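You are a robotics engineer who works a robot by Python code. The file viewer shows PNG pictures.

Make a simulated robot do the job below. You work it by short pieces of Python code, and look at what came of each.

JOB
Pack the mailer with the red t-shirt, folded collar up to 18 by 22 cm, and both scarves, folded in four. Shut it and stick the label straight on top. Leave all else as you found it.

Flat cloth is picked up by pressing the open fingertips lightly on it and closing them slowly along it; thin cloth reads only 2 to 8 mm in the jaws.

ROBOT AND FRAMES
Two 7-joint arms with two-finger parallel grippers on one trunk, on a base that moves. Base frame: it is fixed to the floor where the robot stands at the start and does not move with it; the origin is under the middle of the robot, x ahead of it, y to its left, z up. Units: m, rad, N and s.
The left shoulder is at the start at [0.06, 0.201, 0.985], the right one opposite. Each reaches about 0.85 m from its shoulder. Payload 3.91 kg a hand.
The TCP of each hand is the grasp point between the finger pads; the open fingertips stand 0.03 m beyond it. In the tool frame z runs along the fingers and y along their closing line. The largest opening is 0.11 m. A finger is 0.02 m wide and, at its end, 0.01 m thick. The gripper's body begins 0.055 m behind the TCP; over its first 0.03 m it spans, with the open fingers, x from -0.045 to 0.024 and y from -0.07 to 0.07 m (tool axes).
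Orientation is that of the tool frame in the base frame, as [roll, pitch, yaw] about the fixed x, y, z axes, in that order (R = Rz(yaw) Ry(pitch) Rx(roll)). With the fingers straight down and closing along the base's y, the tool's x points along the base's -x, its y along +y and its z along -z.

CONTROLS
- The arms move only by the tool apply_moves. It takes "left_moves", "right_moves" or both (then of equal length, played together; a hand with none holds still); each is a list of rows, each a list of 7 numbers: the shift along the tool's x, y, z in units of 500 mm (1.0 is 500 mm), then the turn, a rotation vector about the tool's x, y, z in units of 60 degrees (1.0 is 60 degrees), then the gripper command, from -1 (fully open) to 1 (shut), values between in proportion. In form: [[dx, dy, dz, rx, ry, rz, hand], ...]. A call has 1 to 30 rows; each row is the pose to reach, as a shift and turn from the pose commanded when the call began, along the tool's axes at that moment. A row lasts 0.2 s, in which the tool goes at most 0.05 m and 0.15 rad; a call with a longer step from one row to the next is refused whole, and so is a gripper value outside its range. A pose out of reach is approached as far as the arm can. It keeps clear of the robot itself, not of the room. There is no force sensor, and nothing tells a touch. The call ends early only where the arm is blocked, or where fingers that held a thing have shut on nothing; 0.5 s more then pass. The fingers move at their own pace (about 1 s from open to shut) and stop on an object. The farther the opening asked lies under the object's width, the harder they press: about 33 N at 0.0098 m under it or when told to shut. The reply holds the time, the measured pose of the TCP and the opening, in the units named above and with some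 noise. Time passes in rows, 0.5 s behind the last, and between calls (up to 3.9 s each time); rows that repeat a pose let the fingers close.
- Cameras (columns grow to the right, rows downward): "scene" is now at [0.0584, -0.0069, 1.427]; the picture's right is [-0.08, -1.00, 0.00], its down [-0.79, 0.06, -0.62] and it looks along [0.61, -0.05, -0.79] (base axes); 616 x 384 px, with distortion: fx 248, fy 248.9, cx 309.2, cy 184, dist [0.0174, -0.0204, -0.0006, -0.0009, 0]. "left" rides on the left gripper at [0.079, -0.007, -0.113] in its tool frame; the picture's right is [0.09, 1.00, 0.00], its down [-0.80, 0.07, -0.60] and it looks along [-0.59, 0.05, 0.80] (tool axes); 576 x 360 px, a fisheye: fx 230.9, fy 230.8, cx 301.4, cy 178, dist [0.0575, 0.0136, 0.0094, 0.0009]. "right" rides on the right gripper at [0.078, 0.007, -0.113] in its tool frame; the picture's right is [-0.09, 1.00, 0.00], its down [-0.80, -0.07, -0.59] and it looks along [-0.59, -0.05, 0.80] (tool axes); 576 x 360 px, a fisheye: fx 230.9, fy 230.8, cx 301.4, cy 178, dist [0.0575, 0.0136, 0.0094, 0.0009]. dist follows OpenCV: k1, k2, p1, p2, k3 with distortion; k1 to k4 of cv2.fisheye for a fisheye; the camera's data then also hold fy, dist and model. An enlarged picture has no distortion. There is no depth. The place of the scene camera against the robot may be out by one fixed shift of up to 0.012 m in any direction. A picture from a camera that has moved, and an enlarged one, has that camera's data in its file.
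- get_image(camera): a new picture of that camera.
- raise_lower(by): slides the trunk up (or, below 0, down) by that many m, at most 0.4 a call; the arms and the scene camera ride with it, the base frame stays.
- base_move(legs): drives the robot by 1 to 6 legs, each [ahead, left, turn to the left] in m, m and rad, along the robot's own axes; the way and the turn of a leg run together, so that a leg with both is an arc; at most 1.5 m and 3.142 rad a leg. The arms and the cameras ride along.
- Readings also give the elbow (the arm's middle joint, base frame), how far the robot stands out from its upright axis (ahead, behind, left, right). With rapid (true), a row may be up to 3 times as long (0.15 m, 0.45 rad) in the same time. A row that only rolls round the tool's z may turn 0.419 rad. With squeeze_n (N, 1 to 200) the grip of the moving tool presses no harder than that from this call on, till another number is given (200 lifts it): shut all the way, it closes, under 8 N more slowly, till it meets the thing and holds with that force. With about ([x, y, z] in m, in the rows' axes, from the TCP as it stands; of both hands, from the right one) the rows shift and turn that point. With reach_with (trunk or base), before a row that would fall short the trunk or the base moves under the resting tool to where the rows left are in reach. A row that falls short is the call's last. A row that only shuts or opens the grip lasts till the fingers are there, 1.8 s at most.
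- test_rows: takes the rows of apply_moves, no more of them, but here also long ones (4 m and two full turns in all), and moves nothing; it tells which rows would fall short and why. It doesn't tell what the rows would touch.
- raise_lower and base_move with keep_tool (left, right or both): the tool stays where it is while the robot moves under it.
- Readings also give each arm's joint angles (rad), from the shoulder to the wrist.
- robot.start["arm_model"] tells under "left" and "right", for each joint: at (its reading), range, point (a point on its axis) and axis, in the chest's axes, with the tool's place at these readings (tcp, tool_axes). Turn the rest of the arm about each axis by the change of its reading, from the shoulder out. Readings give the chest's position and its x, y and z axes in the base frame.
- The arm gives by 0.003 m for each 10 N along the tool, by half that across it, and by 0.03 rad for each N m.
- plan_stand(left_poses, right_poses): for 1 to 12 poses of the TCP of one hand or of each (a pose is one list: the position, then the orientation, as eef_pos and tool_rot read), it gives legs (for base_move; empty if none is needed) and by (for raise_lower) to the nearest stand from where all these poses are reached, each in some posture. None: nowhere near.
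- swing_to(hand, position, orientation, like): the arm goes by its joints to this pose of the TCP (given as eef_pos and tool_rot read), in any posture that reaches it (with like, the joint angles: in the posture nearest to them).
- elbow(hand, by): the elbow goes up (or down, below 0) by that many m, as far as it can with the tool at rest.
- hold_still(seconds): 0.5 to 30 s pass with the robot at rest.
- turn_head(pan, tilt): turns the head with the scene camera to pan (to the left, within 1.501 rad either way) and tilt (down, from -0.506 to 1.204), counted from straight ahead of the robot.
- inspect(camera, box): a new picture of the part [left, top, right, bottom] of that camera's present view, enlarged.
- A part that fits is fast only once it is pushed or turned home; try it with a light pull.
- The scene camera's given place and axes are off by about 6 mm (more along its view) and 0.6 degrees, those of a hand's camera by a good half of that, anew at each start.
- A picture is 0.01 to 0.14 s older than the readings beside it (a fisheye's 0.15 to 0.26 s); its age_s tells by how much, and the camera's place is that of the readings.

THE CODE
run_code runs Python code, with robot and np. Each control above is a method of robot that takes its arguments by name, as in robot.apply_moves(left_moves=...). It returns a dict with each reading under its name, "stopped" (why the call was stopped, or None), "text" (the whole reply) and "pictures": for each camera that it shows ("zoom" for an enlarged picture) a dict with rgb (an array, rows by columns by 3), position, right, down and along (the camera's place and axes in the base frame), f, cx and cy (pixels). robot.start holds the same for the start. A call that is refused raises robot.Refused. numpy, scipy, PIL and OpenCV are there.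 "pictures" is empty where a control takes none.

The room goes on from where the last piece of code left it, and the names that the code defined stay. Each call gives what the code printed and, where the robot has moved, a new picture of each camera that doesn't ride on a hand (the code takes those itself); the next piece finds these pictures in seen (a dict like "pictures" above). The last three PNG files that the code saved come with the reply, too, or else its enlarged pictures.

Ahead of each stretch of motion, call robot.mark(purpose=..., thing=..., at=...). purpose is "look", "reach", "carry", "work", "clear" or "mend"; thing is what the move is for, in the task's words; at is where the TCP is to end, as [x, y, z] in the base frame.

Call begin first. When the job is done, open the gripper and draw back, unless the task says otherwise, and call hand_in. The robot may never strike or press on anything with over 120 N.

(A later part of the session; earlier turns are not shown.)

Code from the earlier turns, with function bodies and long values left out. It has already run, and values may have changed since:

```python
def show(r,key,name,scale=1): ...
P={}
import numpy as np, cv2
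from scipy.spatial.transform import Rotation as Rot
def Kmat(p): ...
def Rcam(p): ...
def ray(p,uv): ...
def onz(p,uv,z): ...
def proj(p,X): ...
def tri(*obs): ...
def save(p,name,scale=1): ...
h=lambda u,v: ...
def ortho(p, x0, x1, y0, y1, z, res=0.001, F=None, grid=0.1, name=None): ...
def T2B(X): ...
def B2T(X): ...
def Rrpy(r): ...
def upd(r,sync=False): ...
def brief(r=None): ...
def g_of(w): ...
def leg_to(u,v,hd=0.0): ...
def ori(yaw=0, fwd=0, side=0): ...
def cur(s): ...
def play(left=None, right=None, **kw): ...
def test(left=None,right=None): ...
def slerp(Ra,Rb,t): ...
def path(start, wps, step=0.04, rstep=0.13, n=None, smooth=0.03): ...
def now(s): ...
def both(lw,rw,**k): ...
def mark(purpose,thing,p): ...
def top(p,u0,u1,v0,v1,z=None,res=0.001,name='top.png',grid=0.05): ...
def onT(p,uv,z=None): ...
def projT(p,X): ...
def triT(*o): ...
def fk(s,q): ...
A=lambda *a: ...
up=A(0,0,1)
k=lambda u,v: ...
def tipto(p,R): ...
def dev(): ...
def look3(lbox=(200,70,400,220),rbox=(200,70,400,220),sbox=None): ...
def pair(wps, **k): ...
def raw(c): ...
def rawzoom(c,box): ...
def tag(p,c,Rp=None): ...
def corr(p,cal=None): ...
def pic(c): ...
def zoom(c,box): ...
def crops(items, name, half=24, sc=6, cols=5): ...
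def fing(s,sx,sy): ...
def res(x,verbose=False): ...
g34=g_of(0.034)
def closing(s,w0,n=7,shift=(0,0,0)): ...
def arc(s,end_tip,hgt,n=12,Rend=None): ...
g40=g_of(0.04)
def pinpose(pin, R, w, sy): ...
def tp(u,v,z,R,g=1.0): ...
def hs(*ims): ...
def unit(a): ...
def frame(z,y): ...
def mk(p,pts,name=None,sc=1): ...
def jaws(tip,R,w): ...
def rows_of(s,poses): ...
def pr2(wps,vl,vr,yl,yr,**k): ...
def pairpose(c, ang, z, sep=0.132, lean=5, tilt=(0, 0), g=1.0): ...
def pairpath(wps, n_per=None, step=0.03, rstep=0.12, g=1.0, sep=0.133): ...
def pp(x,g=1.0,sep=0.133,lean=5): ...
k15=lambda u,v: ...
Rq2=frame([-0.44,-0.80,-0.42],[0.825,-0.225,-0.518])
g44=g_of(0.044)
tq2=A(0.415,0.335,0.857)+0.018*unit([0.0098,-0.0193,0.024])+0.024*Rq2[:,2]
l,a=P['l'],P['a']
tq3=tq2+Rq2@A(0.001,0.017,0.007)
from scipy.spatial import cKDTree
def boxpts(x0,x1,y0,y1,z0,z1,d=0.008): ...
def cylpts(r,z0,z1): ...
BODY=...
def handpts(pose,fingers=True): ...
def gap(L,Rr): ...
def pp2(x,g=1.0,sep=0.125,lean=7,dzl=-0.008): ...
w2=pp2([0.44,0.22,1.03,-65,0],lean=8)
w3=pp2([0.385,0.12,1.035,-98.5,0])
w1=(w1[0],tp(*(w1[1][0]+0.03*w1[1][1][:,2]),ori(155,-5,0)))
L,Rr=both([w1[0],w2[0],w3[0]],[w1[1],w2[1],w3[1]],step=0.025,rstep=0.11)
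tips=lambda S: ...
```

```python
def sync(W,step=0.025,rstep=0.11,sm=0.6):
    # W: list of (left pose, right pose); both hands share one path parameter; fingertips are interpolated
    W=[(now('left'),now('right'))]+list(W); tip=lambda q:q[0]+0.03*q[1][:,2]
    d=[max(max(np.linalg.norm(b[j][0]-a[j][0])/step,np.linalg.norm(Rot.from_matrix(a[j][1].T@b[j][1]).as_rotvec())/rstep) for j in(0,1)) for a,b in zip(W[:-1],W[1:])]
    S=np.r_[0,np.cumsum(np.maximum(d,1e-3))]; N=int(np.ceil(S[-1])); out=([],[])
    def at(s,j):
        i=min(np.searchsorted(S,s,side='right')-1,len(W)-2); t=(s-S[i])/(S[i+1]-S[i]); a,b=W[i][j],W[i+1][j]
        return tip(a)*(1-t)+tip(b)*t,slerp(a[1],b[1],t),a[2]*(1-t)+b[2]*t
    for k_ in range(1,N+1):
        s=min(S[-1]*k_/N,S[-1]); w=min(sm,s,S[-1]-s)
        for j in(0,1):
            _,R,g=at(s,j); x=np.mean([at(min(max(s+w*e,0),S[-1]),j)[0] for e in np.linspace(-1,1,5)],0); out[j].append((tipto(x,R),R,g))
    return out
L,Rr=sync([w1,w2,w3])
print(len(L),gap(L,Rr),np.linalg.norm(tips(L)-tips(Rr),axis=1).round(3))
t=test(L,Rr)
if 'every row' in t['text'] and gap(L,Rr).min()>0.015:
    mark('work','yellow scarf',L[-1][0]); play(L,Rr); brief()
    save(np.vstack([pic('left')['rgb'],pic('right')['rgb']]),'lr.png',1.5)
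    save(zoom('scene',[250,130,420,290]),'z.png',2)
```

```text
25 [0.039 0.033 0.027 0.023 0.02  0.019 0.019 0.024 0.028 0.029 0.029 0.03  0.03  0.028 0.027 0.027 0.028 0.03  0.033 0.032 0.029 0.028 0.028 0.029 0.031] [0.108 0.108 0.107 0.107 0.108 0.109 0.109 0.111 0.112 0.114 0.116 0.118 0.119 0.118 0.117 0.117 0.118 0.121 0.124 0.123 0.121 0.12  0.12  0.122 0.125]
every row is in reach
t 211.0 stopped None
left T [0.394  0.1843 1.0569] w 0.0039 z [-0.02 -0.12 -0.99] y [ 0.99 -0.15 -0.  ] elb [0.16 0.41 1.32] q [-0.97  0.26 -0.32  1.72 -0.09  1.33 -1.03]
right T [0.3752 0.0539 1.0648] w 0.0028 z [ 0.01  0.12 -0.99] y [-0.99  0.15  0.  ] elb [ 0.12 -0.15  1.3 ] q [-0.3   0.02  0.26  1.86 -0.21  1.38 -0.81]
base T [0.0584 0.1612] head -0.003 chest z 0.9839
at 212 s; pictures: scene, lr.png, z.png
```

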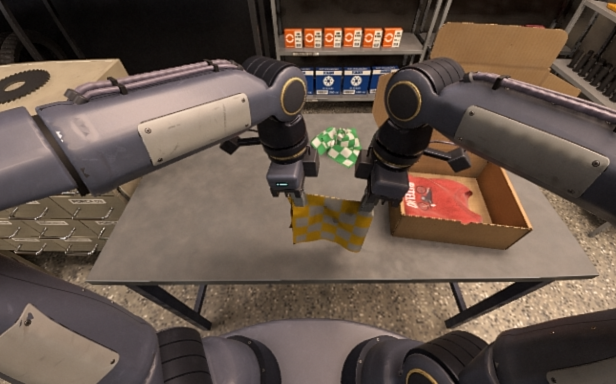

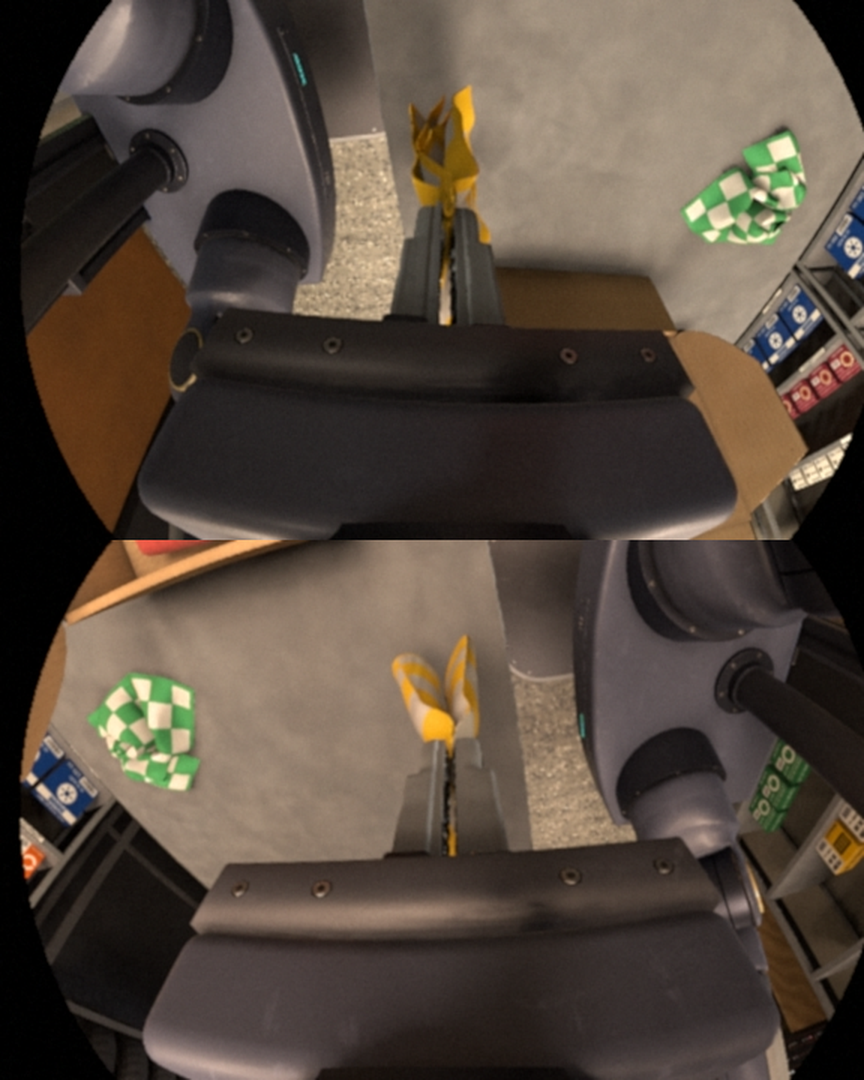

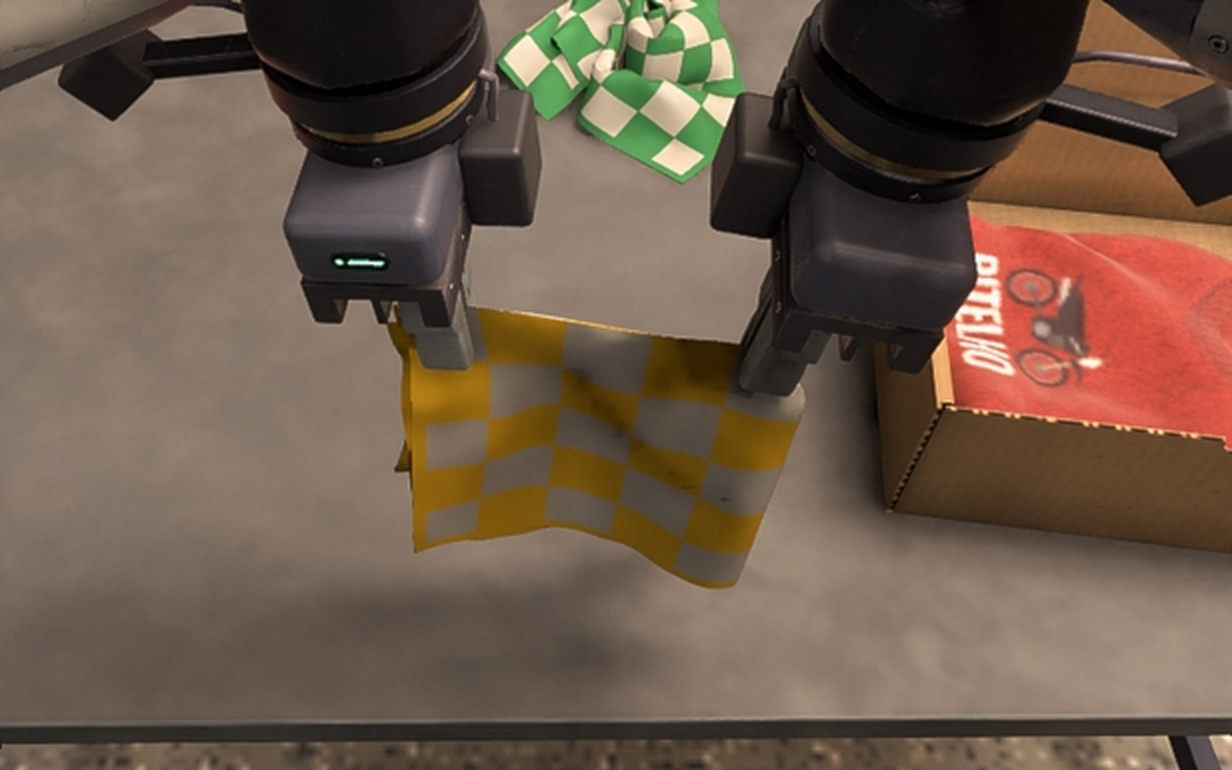

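```python
P['s9']=pic('scene'); P['z9']=zoom('scene',[360,10,600,260]); save(P['z9'],'z9.png',2)
mark('carry','yellow scarf',[0.60,-0.13,0.88])
upd(robot.base_move(legs=[leg_to(0.05,-0.14)]),True); brief()
P['z10']=zoom('scene',[200,10,470,280]); save(P['z10'],'z10.png',2)
P['l10']=pic('left'); P['r10']=pic('right'); save(np.vstack([P['l10']['rgb'],P['r10']['rgb']]),'lr.png',2)
```

```text
t 214.7 stopped None
left T [ 0.3855 -0.1152  1.057 ] w 0.0039 z [-0.02 -0.12 -0.99] y [ 0.99 -0.15 -0.  ] elb [0.16 0.11 1.32] q [-0.97  0.26 -0.32  1.72 -0.09  1.33 -1.03]
right T [ 0.3668 -0.2456  1.0648] w 0.0028 z [ 0.02  0.12 -0.99] y [-0.99  0.14  0.  ] elb [ 0.11 -0.45  1.3 ] q [-0.3   0.02  0.26  1.86 -0.21  1.38 -0.81]
base T [ 0.0463 -0.1382] head -0.002 chest z 0.9839
at 215 s; pictures: scene, z9.png, z10.png, lr.png
```

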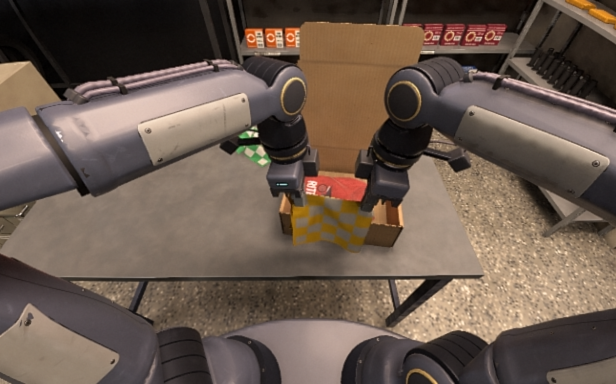

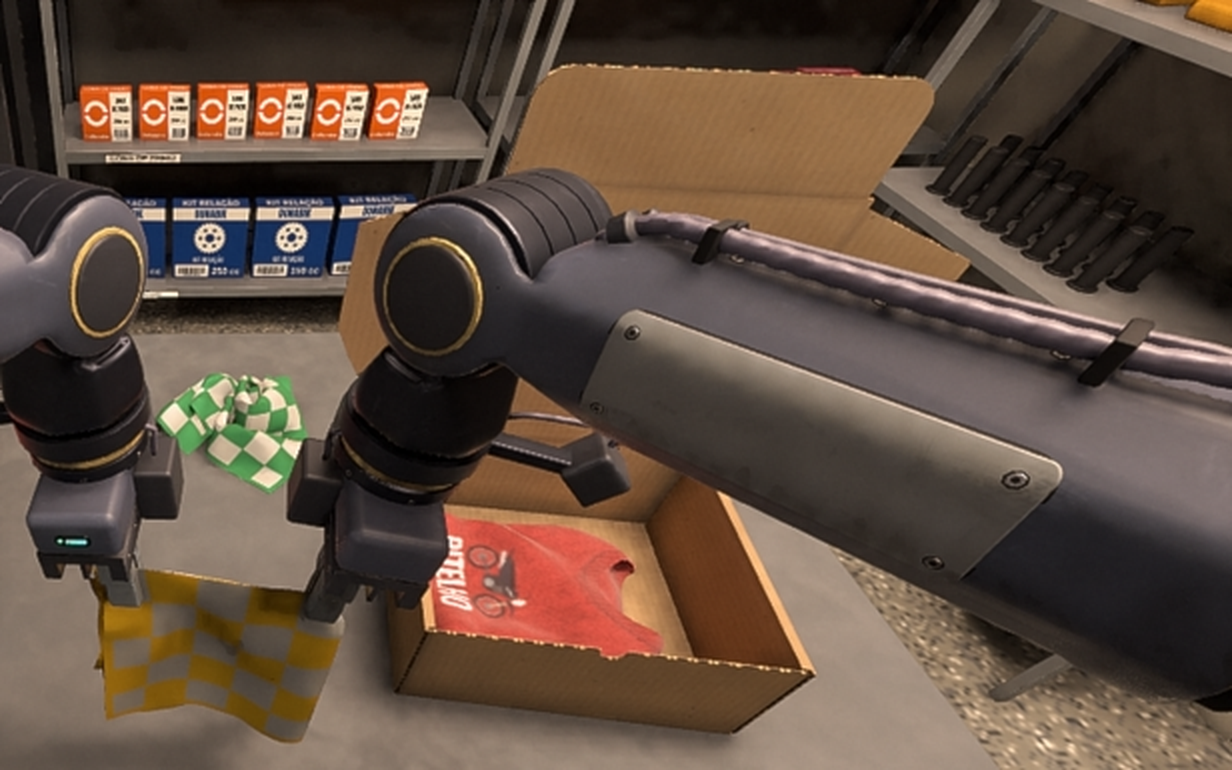

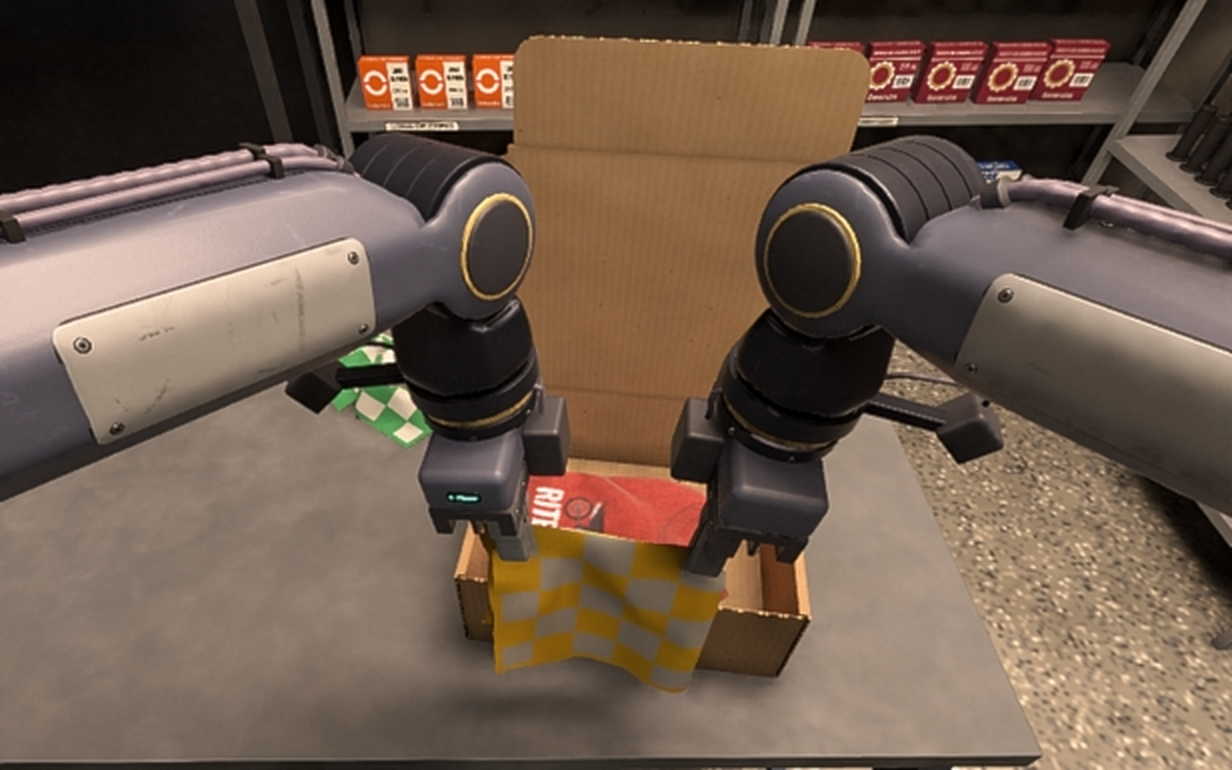

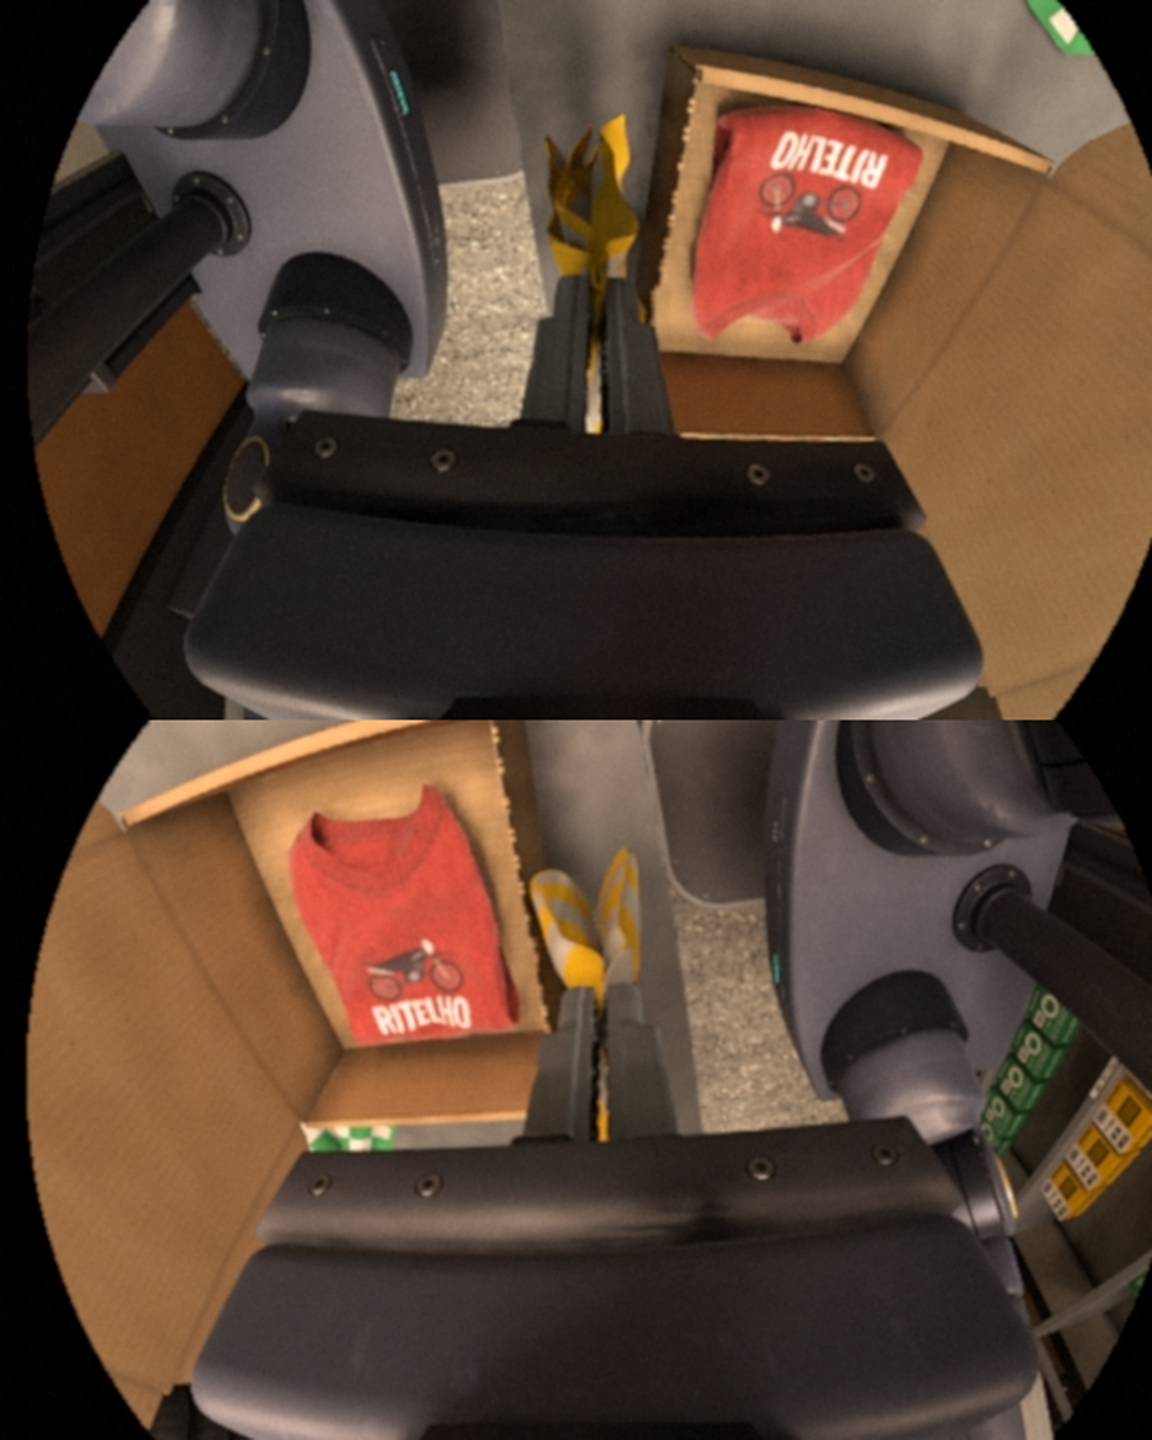

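```python
z9,z10,l10,r10=P['z9'],P['z10'],P['l10'],P['r10']
pts={}
for nm,o in (('FLtop',[(z9,(424,628)),(z10,(455,576)),(l10,(697,66))]),('FRtop',[(z9,(815,672)),(z10,(811,616))]),
  ('FLbot',[(z9,(395,692)),(z10,(466,638)),(l10,(674,44))]),('FRbot',[(z9,(733,734)),(z10,(779,676))]),
  ('BLtop',[(l10,(1054,166)),(r10,(306,1124-720))]),('BRtop',[(r10,(124,826-720)),(l10,(873,436))]),
  ('BRfloor',[(z9,(645,522)),(l10,(844,363)),(r10,(229,793-720))]),('BLfloor',[(l10,(948,147)),(r10,(343,1048-720))]),
  ('lid TL',[(z9,(501,172)),(z10,(508,146)),(r10,(166,1385-720))]),
  ('flap TL',[(z9,(563,65)),(z10,(530,37))]),('flap TR',[(z9,(920,77)),(z10,(855,50))]),
  ):
    pts[nm],e=triT(*[(p,h(*uv)) for p,uv in o]); print(nm,pts[nm],e)
```

```text
FLtop [ 0.4373 -0.0596  0.9121] [0.0013, 0.0005, 0.0018]
FRtop [ 0.3934 -0.3545  0.9142] [0.0006, 0.0006]
FLbot [ 0.4378 -0.0606  0.8025] [0.001, 0.0018, 0.0017]
FRbot [ 0.3926 -0.3559  0.8044] [0.0009, 0.0009]
BLtop [ 0.6903 -0.1026  0.9054] [0.001, 0.001]
BRtop [ 0.6416 -0.3874  0.9063] [0.0027, 0.0027]
BRfloor [ 0.6398 -0.3809  0.8065] [0.0029, 0.0015, 0.0029]
BLfloor [ 0.6639 -0.1238  0.8236] [0.0009, 0.0009]
lid TL [ 0.7076 -0.1122  1.1568] [0.0059, 0.0042, 0.0036]
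flap TL [ 0.6977 -0.1282  1.2396] [0.0006, 0.0006]
flap TR [ 0.667  -0.3605  1.2399] [0.001, 0.001]
at 215 s; pictures: none, as the robot has not moved
```

```python
BX=dict(o=A(0.4153,-0.2075,0),ang=-8.6)
def BR_(): return Rot.from_euler('z',BX['ang'],degrees=True).as_matrix()
def bl(a,b,z): return BX['o']+BR_()@A(a,b,z)
def lb(X): return (np.array(X)-BX['o'])@BR_()
def boxcloud(lid=True):
    X=[boxpts(0,0.004,-0.149,0.149,0.80,0.91,0.005),boxpts(0.248,0.252,-0.149,0.149,0.80,0.91,0.005),boxpts(0,0.252,0.139,0.149,0.80,0.91,0.005),boxpts(0,0.252,-0.149,-0.139,0.80,0.91,0.005)]
    if lid:
        Y=boxpts(0,0.003,-0.245,0.245,0.91,1.25,0.007); Y[:,0]+=0.247+np.clip(Y[:,2]-0.91,0,0.25)*0.08-np.clip(np.abs(Y[:,1])-0.14,0,1)*0.25; X.append(Y)
    return cKDTree(np.vstack(X)@BR_().T+BX['o'])
def clr(S,tree=None):
    tree=tree or boxcloud(); return np.array([tree.query(handpts(q))[0].min() for q in S]).round(3)
def inbox(a,z,tilt,b=0.04,g=1.0,**k): 
    c=bl(a,b,z); return pp2([c[0],c[1],z,-90+BX['ang'],tilt],g,**k)
L,Rr=sync([inbox(-0.035,1.025,0),inbox(0.03,1.005,0),inbox(0.09,0.962,3),inbox(0.14,0.918,10),inbox(0.18,0.882,16),inbox(0.195,0.858,20)],step=0.022)
print(len(L),clr(L),clr(Rr),gap(L,Rr).min()); t=test(L,Rr)
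if 'every row' in t['text'] and min(clr(L).min(),clr(Rr).min())>0.008:
    play(L,Rr); brief()
    save(np.vstack([pic('left')['rgb'],pic('right')['rgb']]),'lr.png',2)
    save(zoom('scene',[255,130,420,260]),'z.png',2)
```

```text
15 [0.11  0.101 0.095 0.089 0.083 0.072 0.061 0.049 0.038 0.03  0.026 0.024 0.022 0.015 0.001] [0.118 0.109 0.103 0.097 0.091 0.086 0.086 0.091 0.088 0.075 0.062 0.049 0.036 0.025 0.018] 0.031
every row is in reach
at 215 s; pictures: scene
```

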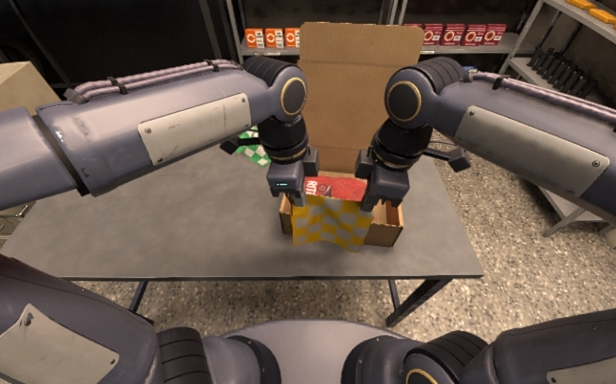

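```python
kw=dict(b=0.026,lean=6)
L,Rr=sync([inbox(-0.035,1.025,0,**kw),inbox(0.03,1.005,0,**kw),inbox(0.09,0.962,3,**kw),inbox(0.14,0.918,9,**kw),inbox(0.178,0.884,14,**kw),inbox(0.19,0.862,16,**kw)],step=0.022)
print(len(L),clr(L),clr(Rr),gap(L,Rr).min()); t=test(L,Rr)
if 'every row' in t['text'] and min(clr(L).min(),clr(Rr).min())>0.008:
    play(L,Rr); brief()
    save(np.vstack([pic('left')['rgb'],pic('right')['rgb']]),'lr.png',2)
    save(zoom('scene',[255,130,420,260]),'z.png',2)
```

```text
14 [0.106 0.098 0.092 0.086 0.08  0.072 0.062 0.052 0.045 0.041 0.039 0.037 0.025 0.016] [0.114 0.106 0.1   0.093 0.088 0.086 0.089 0.093 0.079 0.065 0.051 0.038 0.026 0.016] 0.027
every row is in reach
t 219.4 stopped None
left T [ 0.6089 -0.143   0.8829] w 0.0039 z [ 0.26 -0.15 -0.96] y [ 0.95 -0.14  0.28] elb [0.31 0.   1.24] q [-0.62  0.85 -0.33  1.43 -0.06  0.72 -1.31]
right T [ 0.5889 -0.2729  0.8907] w 0.0028 z [ 0.28  0.07 -0.96] y [-0.95  0.15 -0.27] elb [ 0.29 -0.41  1.26] q [-0.15  0.6   0.06  1.66 -0.56  0.72 -0.88]
base T [ 0.0463 -0.1382] head -0.002 chest z 0.9841
at 220 s; pictures: scene, lr.png, z.png
```

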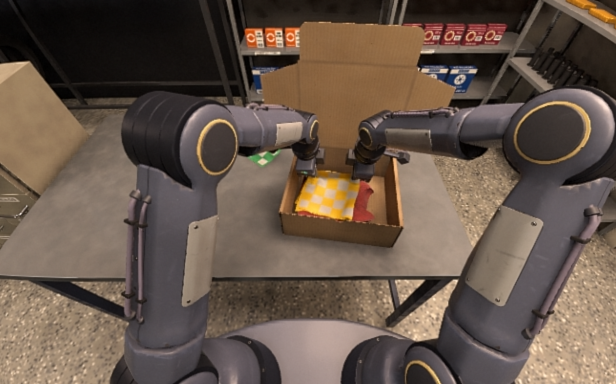

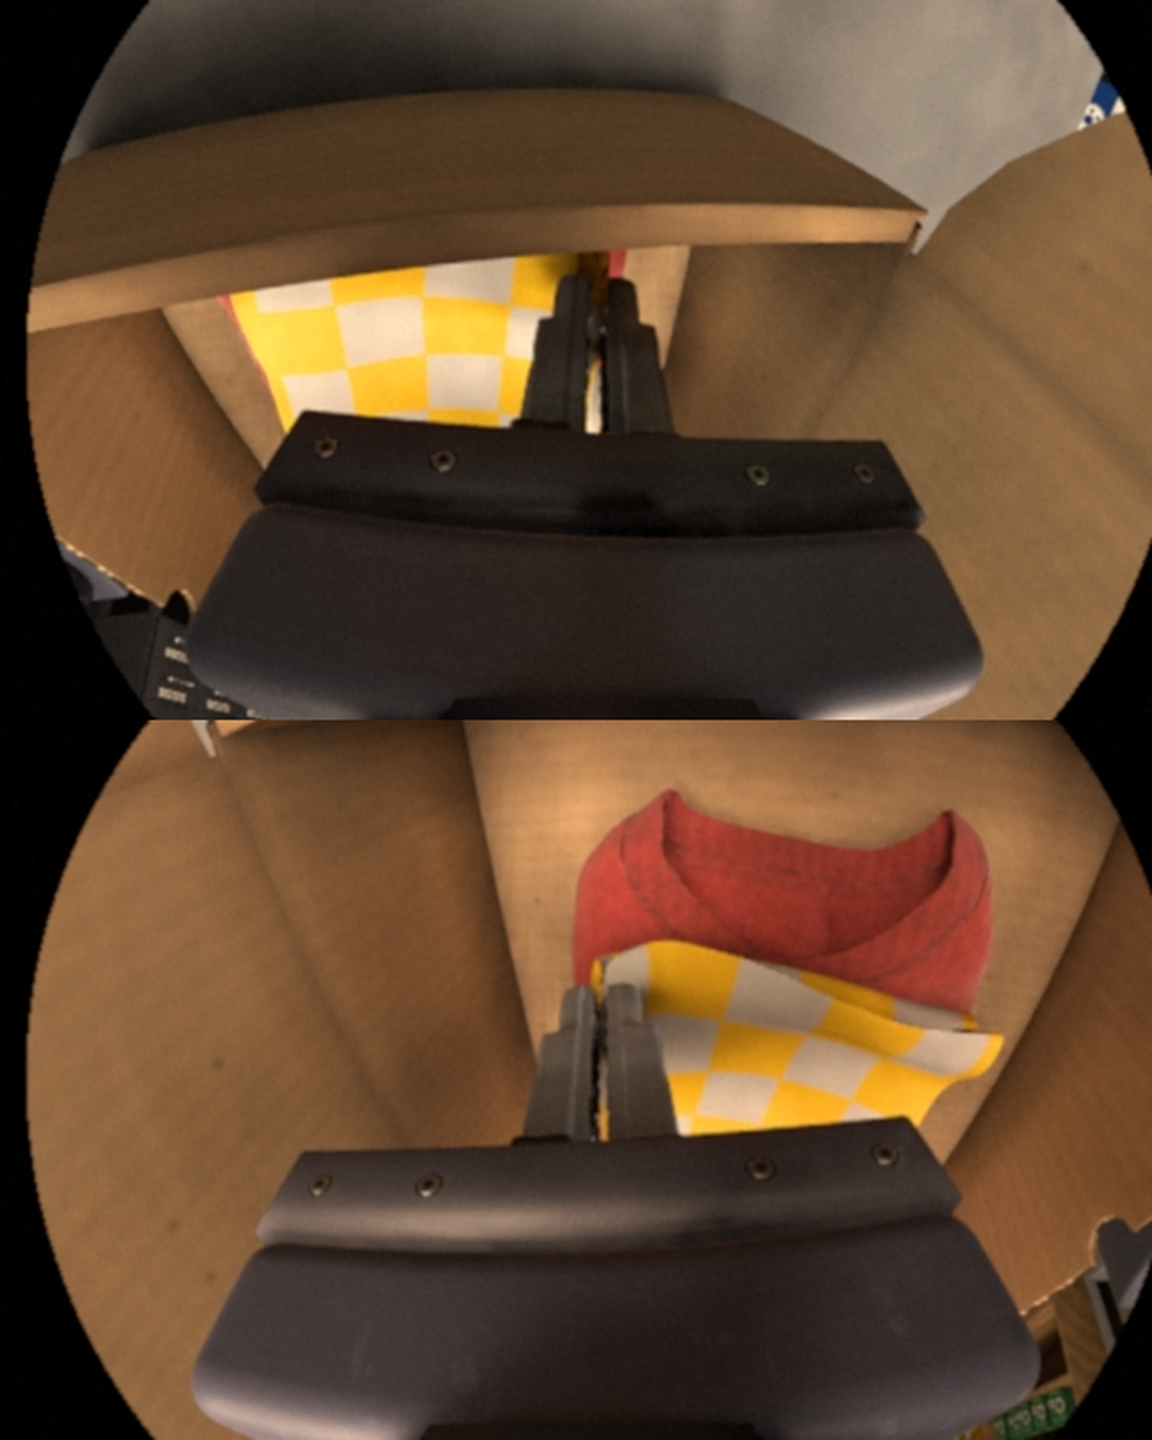

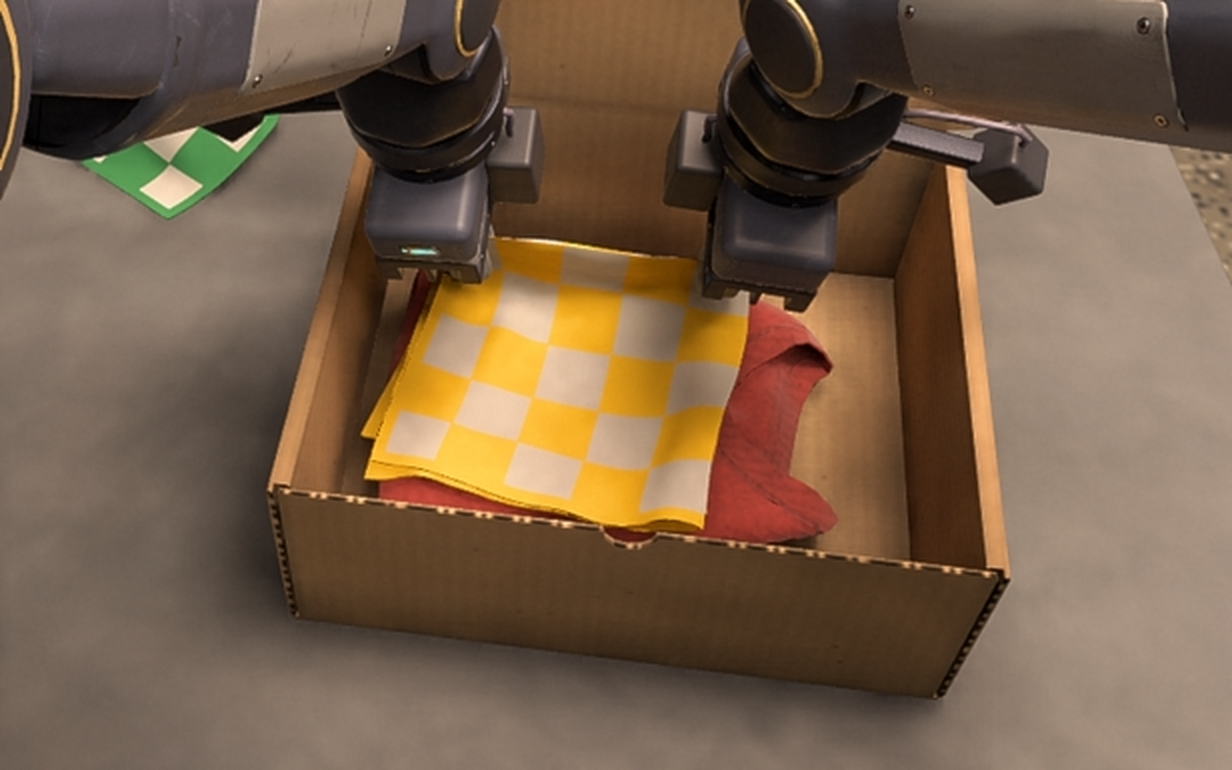

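```python
g16=g_of(0.018)
L,Rr=sync([inbox(0.208,0.852,25,**kw)],step=0.012,rstep=0.06)
for a_,z_,t_ in((0.208,0.852,25),(0.209,0.852,26),(0.211,0.853,27),(0.217,0.857,30),(0.221,0.868,32),(0.218,0.89,30),(0.205,0.92,26),(0.18,0.95,20),(0.15,0.975,13),(0.12,0.995,6),(0.09,1.005,0)):
    l_,r_=inbox(a_,z_,t_,g=g16,**kw); L.append(l_); Rr.append(r_)
print(len(L),clr(L),clr(Rr),gap(L,Rr).min()); t=test(L,Rr)
if 'every row' in t['text'] and min(clr(L).min(),clr(Rr).min())>0.006:
    mark('clear','yellow scarf',L[-1][0]); play(L,Rr); brief()
    P['l']=zoom('left',[190,0,480,210]); P['r']=zoom('right',[130,0,420,210]); save(hs(P['l']['rgb'],P['r']['rgb']),'lr.png',1.2)
    P['a']=zoom('scene',[270,150,410,255]); save(P['a'],'z.png',2)
```

```text
14 [0.015 0.014 0.008 0.008 0.007 0.007 0.007 0.01  0.013 0.024 0.04  0.059 0.079 0.095] [0.015 0.015 0.014 0.014 0.015 0.015 0.014 0.011 0.013 0.024 0.04  0.06  0.08  0.101] 0.027
every row is in reach
t 224.0 stopped None
left T [ 0.5181 -0.1298  1.0268] w 0.0179 z [-0.02 -0.1  -0.99] y [ 0.99 -0.15 -0.  ] elb [0.25 0.04 1.29] q [-0.75  0.61 -0.34  1.33 -0.02  1.35 -1.25]
right T [ 0.4982 -0.2592  1.0357] w 0.0176 z [ 0.01  0.1  -0.99] y [-0.99  0.15  0.  ] elb [ 0.22 -0.42  1.29] q [-0.24  0.35  0.15  1.53 -0.29  1.35 -0.96]
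base T [ 0.0463 -0.1382] head -0.002 chest z 0.984
at 224 s; pictures: scene, lr.png, z.png
```

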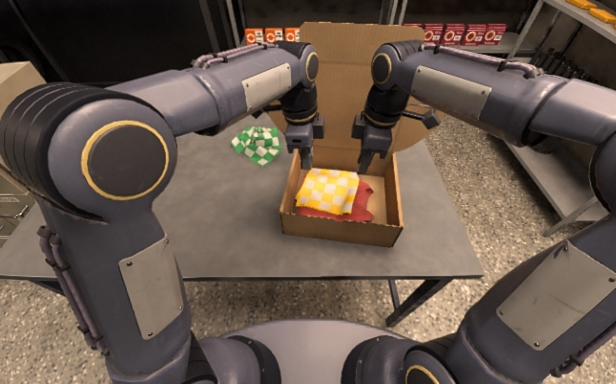

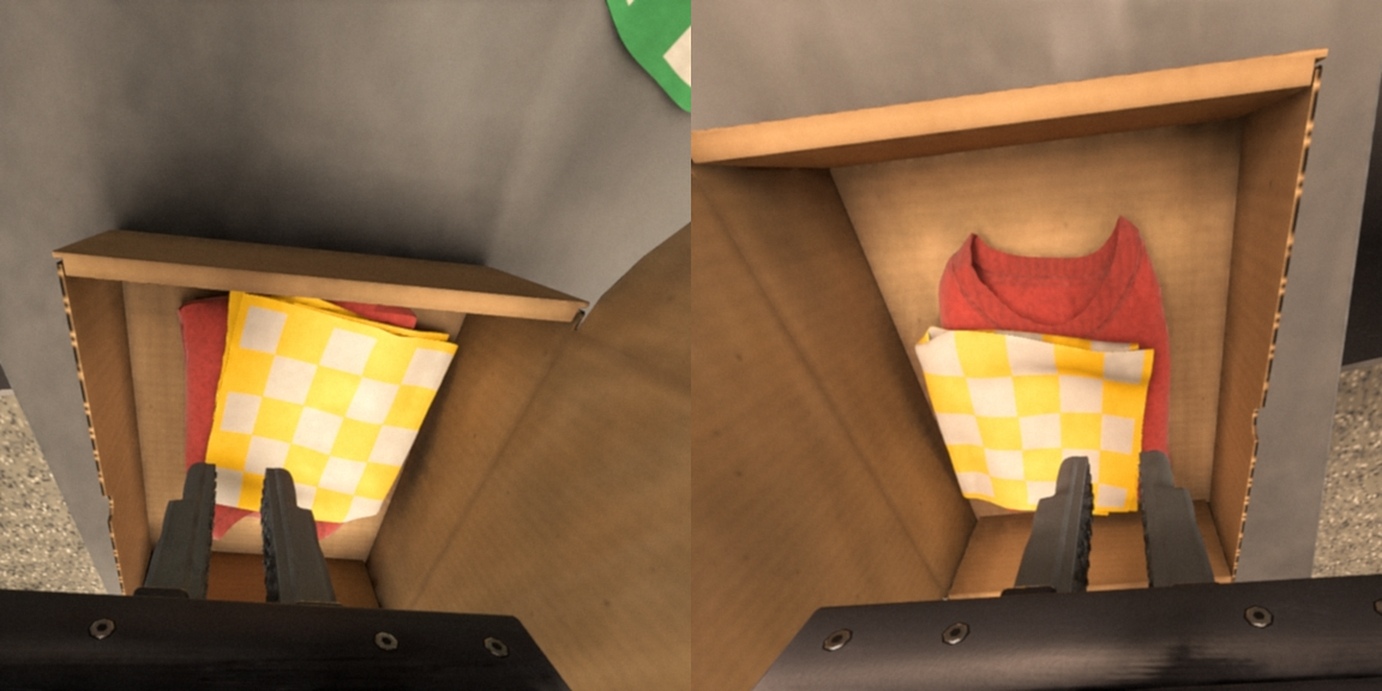

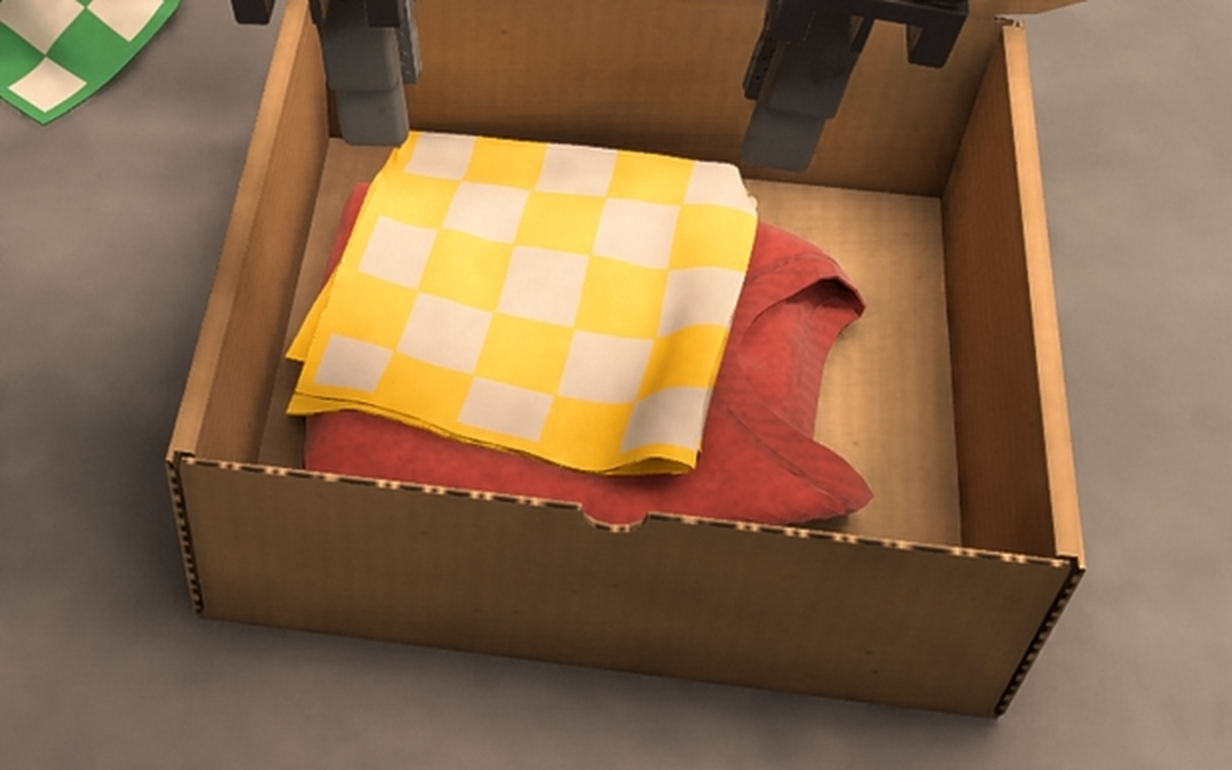

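```python
mark('reach','green scarf',[0.782,0.122,0.83])
upd(robot.base_move(legs=[leg_to(0.094,0.35)]),True); brief()
P['a']=zoom('scene',[330,95,500,200]); save(P['a'],'z.png',2)
P['r']=pic('right'); save(P['r'],'z2.png',2)
```

```text
t 227.0 stopped None
left T [0.5663 0.3555 1.0263] w 0.0179 z [-0.02 -0.1  -0.99] y [ 0.99 -0.15 -0.  ] elb [0.3  0.52 1.29] q [-0.75  0.61 -0.34  1.33 -0.02  1.35 -1.25]
right T [0.5468 0.2266 1.0357] w 0.0176 z [ 0.01  0.1  -0.99] y [-0.99  0.15  0.  ] elb [0.27 0.07 1.29] q [-0.24  0.35  0.15  1.54 -0.29  1.35 -0.96]
base T [0.0961 0.3516] head -0.003 chest z 0.984
at 227 s; pictures: scene, z.png, z2.png
```

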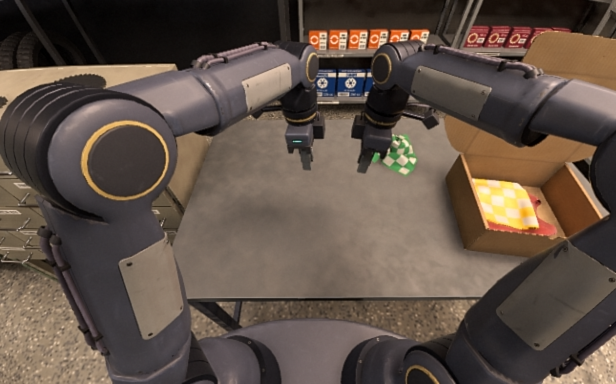

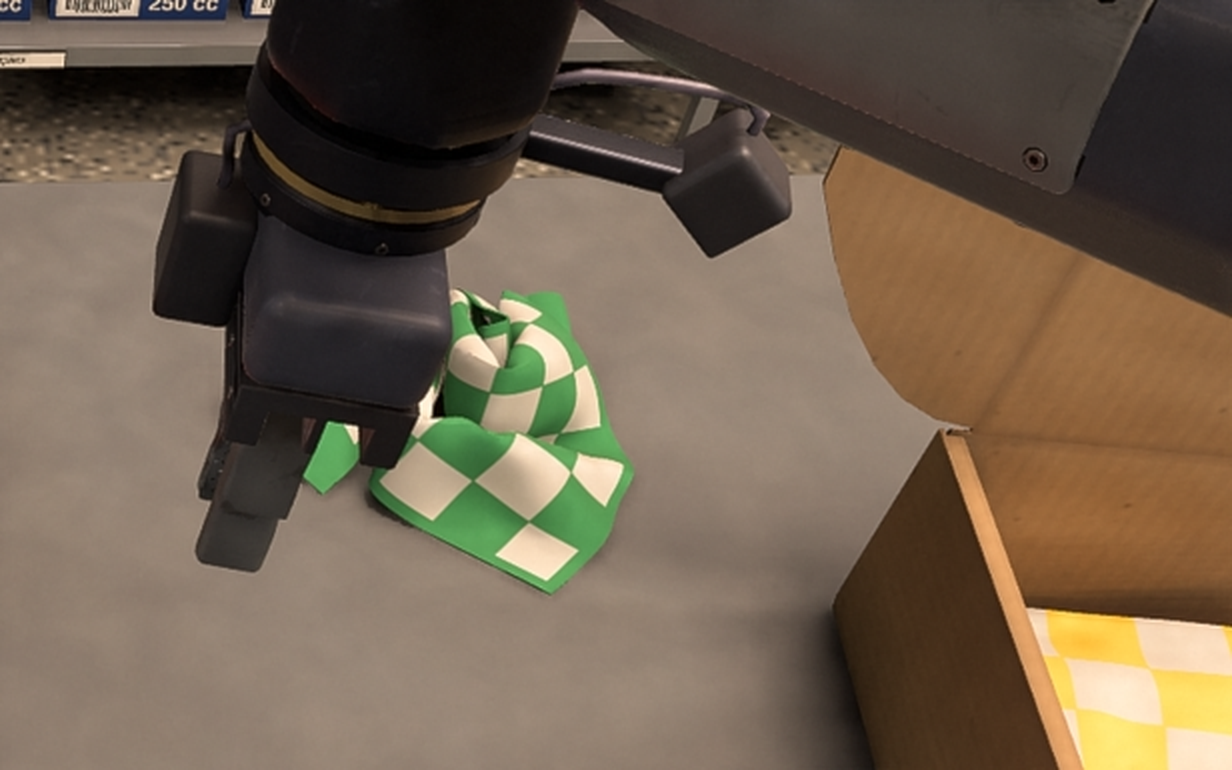

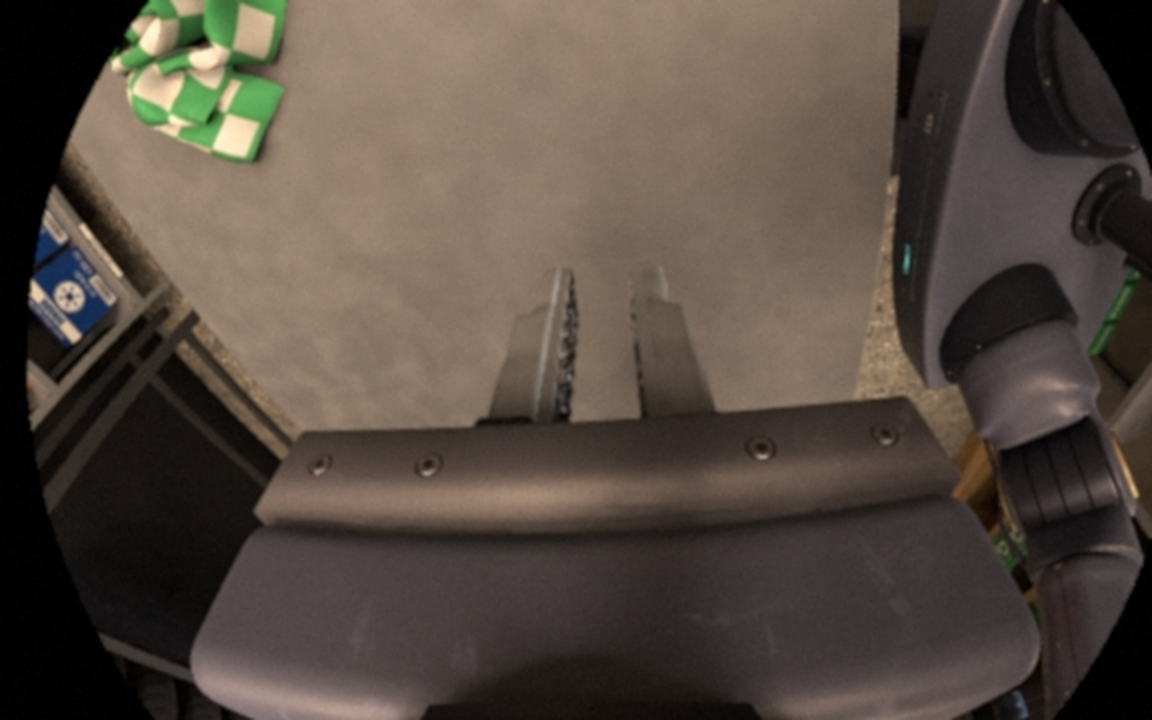

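```python
print('wing vertex',triT((P['a'],h(822,185)),(P['z9'],h(338,325))))
print('G',triT((P['a'],h(321,493)),(P['gs'],h(373,516)),(P['r'],h(284,87))), onT(P['a'],h(321,493),0.802))
RG=ori(90); g32=g_of(0.032); tg=A(0.777,0.1215,0.7985)
L,Rr=both([tp(0.50,0.50,0.99,ori(-40,0,0),g40),tp(0.47,0.56,0.99,ori(10,0,0),g40)],
          [tp(0.68,0.21,0.93,RG,g32),tp(0.768,0.18,0.875,RG,g32),tp(0.777,0.125,0.855,RG,g32),tp(0.777,0.1215,0.84,RG,g32)],step=0.03,smooth=0.015)
print(clr(Rr),gap(L,Rr).min()); t=test(L,Rr+[tp(*tg,RG,g32)])
```

```text
wing vertex (array([ 0.7068, -0.0113,  1.0202]), [0.0012, 0.0012])
G (array([0.7592, 0.1216, 0.8018]), [0.0026, 0.0006, 0.0032]) [0.7612 0.1233 0.802 ]
[0.156 0.141 0.128 0.118 0.112 0.11  0.109 0.103 0.097 0.094 0.095 0.093 0.082 0.074 0.072] 0.039
every row is in reach
at 227 s; pictures: scene
```

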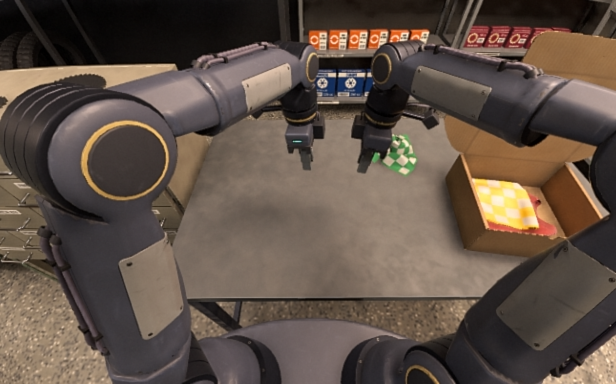

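```python
play(L,Rr); brief()
p=zoom('right',[190,50,410,220]); mk(p,jaws(tg+0.003*up,RG,0.032),'z.png',2); P['r']=p
top(p,0.72,0.86,0.06,0.18,z=0.802,res=0.0002,grid=0.01);
```

```text
t 231.2 stopped None
left T [0.4702 0.5604 1.0199] w 0.0398 z [ 0.   -0.01 -1.  ] y [-0.17  0.98 -0.01] elb [0.18 0.64 1.31] q [-0.99  0.11 -0.82  1.84 -0.27  1.29  0.43]
right T [0.7774 0.1221 0.8701] w 0.0316 z [-0.  0. -1.] y [-1.  0.  0.] elb [0.47 0.1  1.11] q [ 0.01  1.17  0.09  0.52 -0.43  1.48 -1.5 ]
base T [0.0961 0.3517] head -0.003 chest z 0.9845
at 231 s; pictures: scene, z.png, top.png
```

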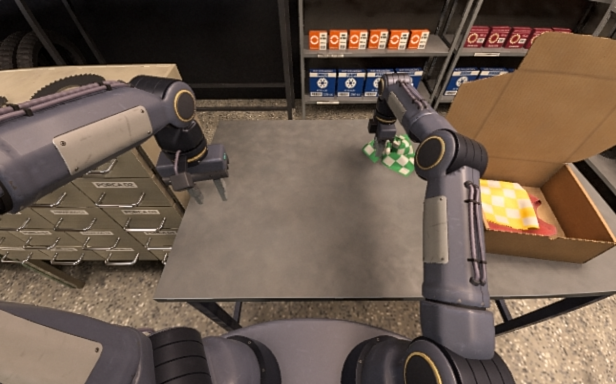

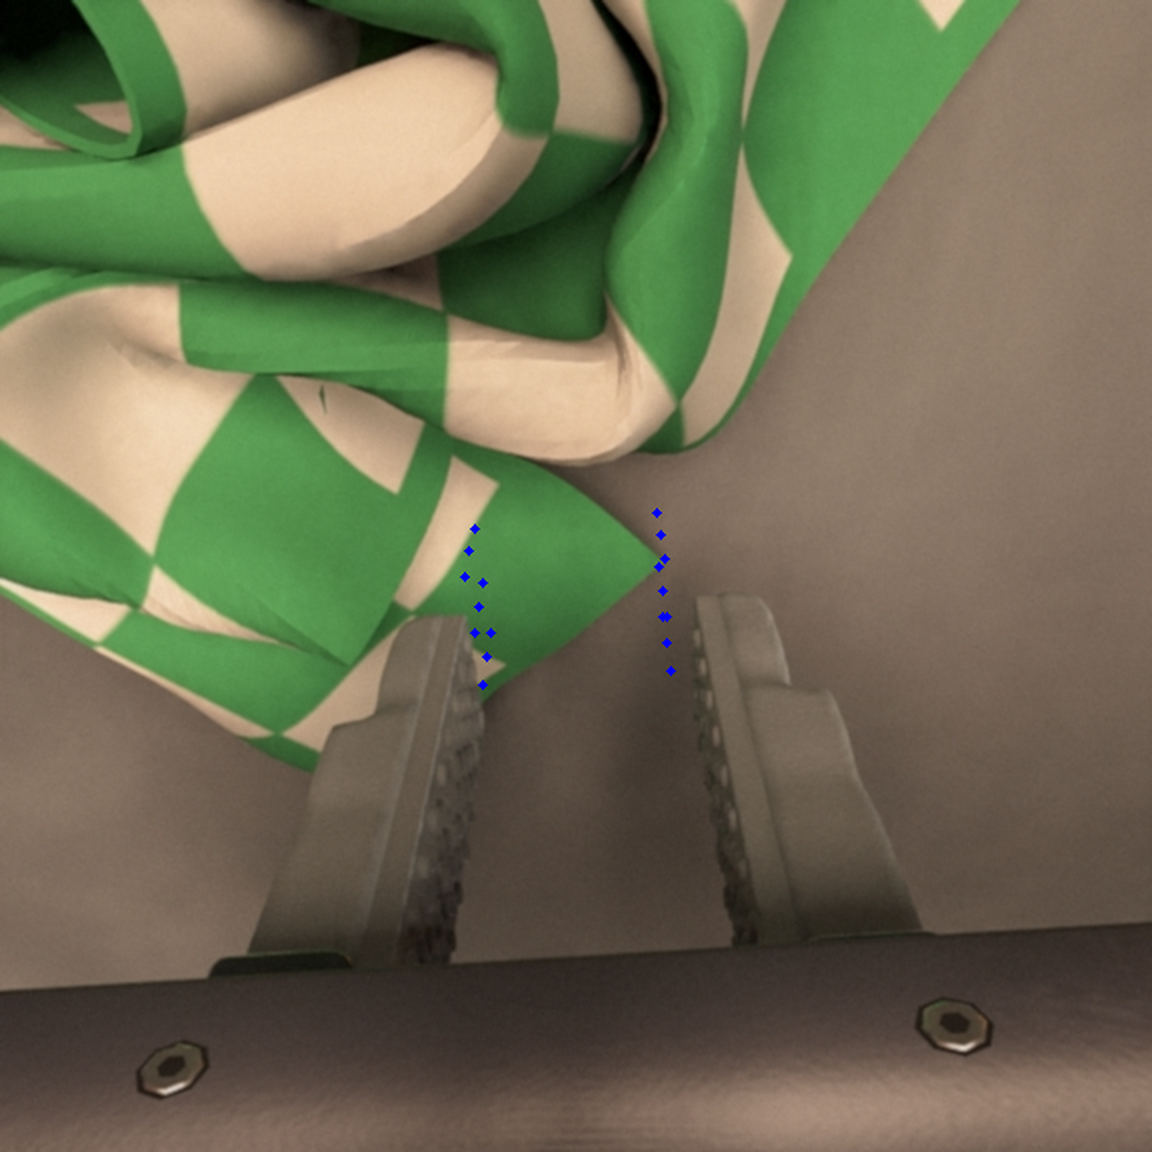

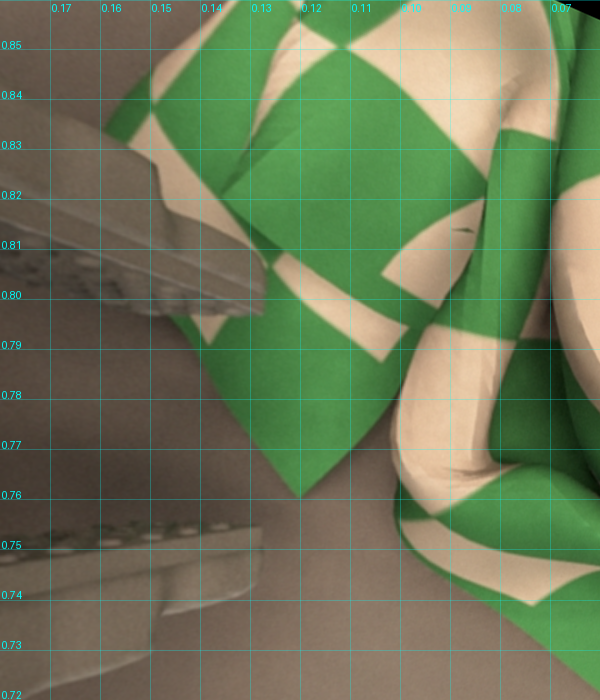

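```python
tg=A(0.782,0.1215,0.7985)
Rr=[tp(*(tg+zz*up),RG,g34) for zz in(0.025,0.012,0.003,0.0,0.0)]
Rr+=[tp(*tg,RG,g_of(w)) for w in list(np.linspace(0.034,0,8)[1:])+[0,0]]
play(None,Rr); dev()
save(zoom('right',[230,80,380,210]),'z.png',1.5)
```

```text
left meas-cmd mm [0.5 0.8 0.3] tip z 0.9903 w 0.0398
right meas-cmd mm [1.1 0.7 5.1] tip z 0.8036 w 0.0
at 235 s; pictures: scene, z.png
```

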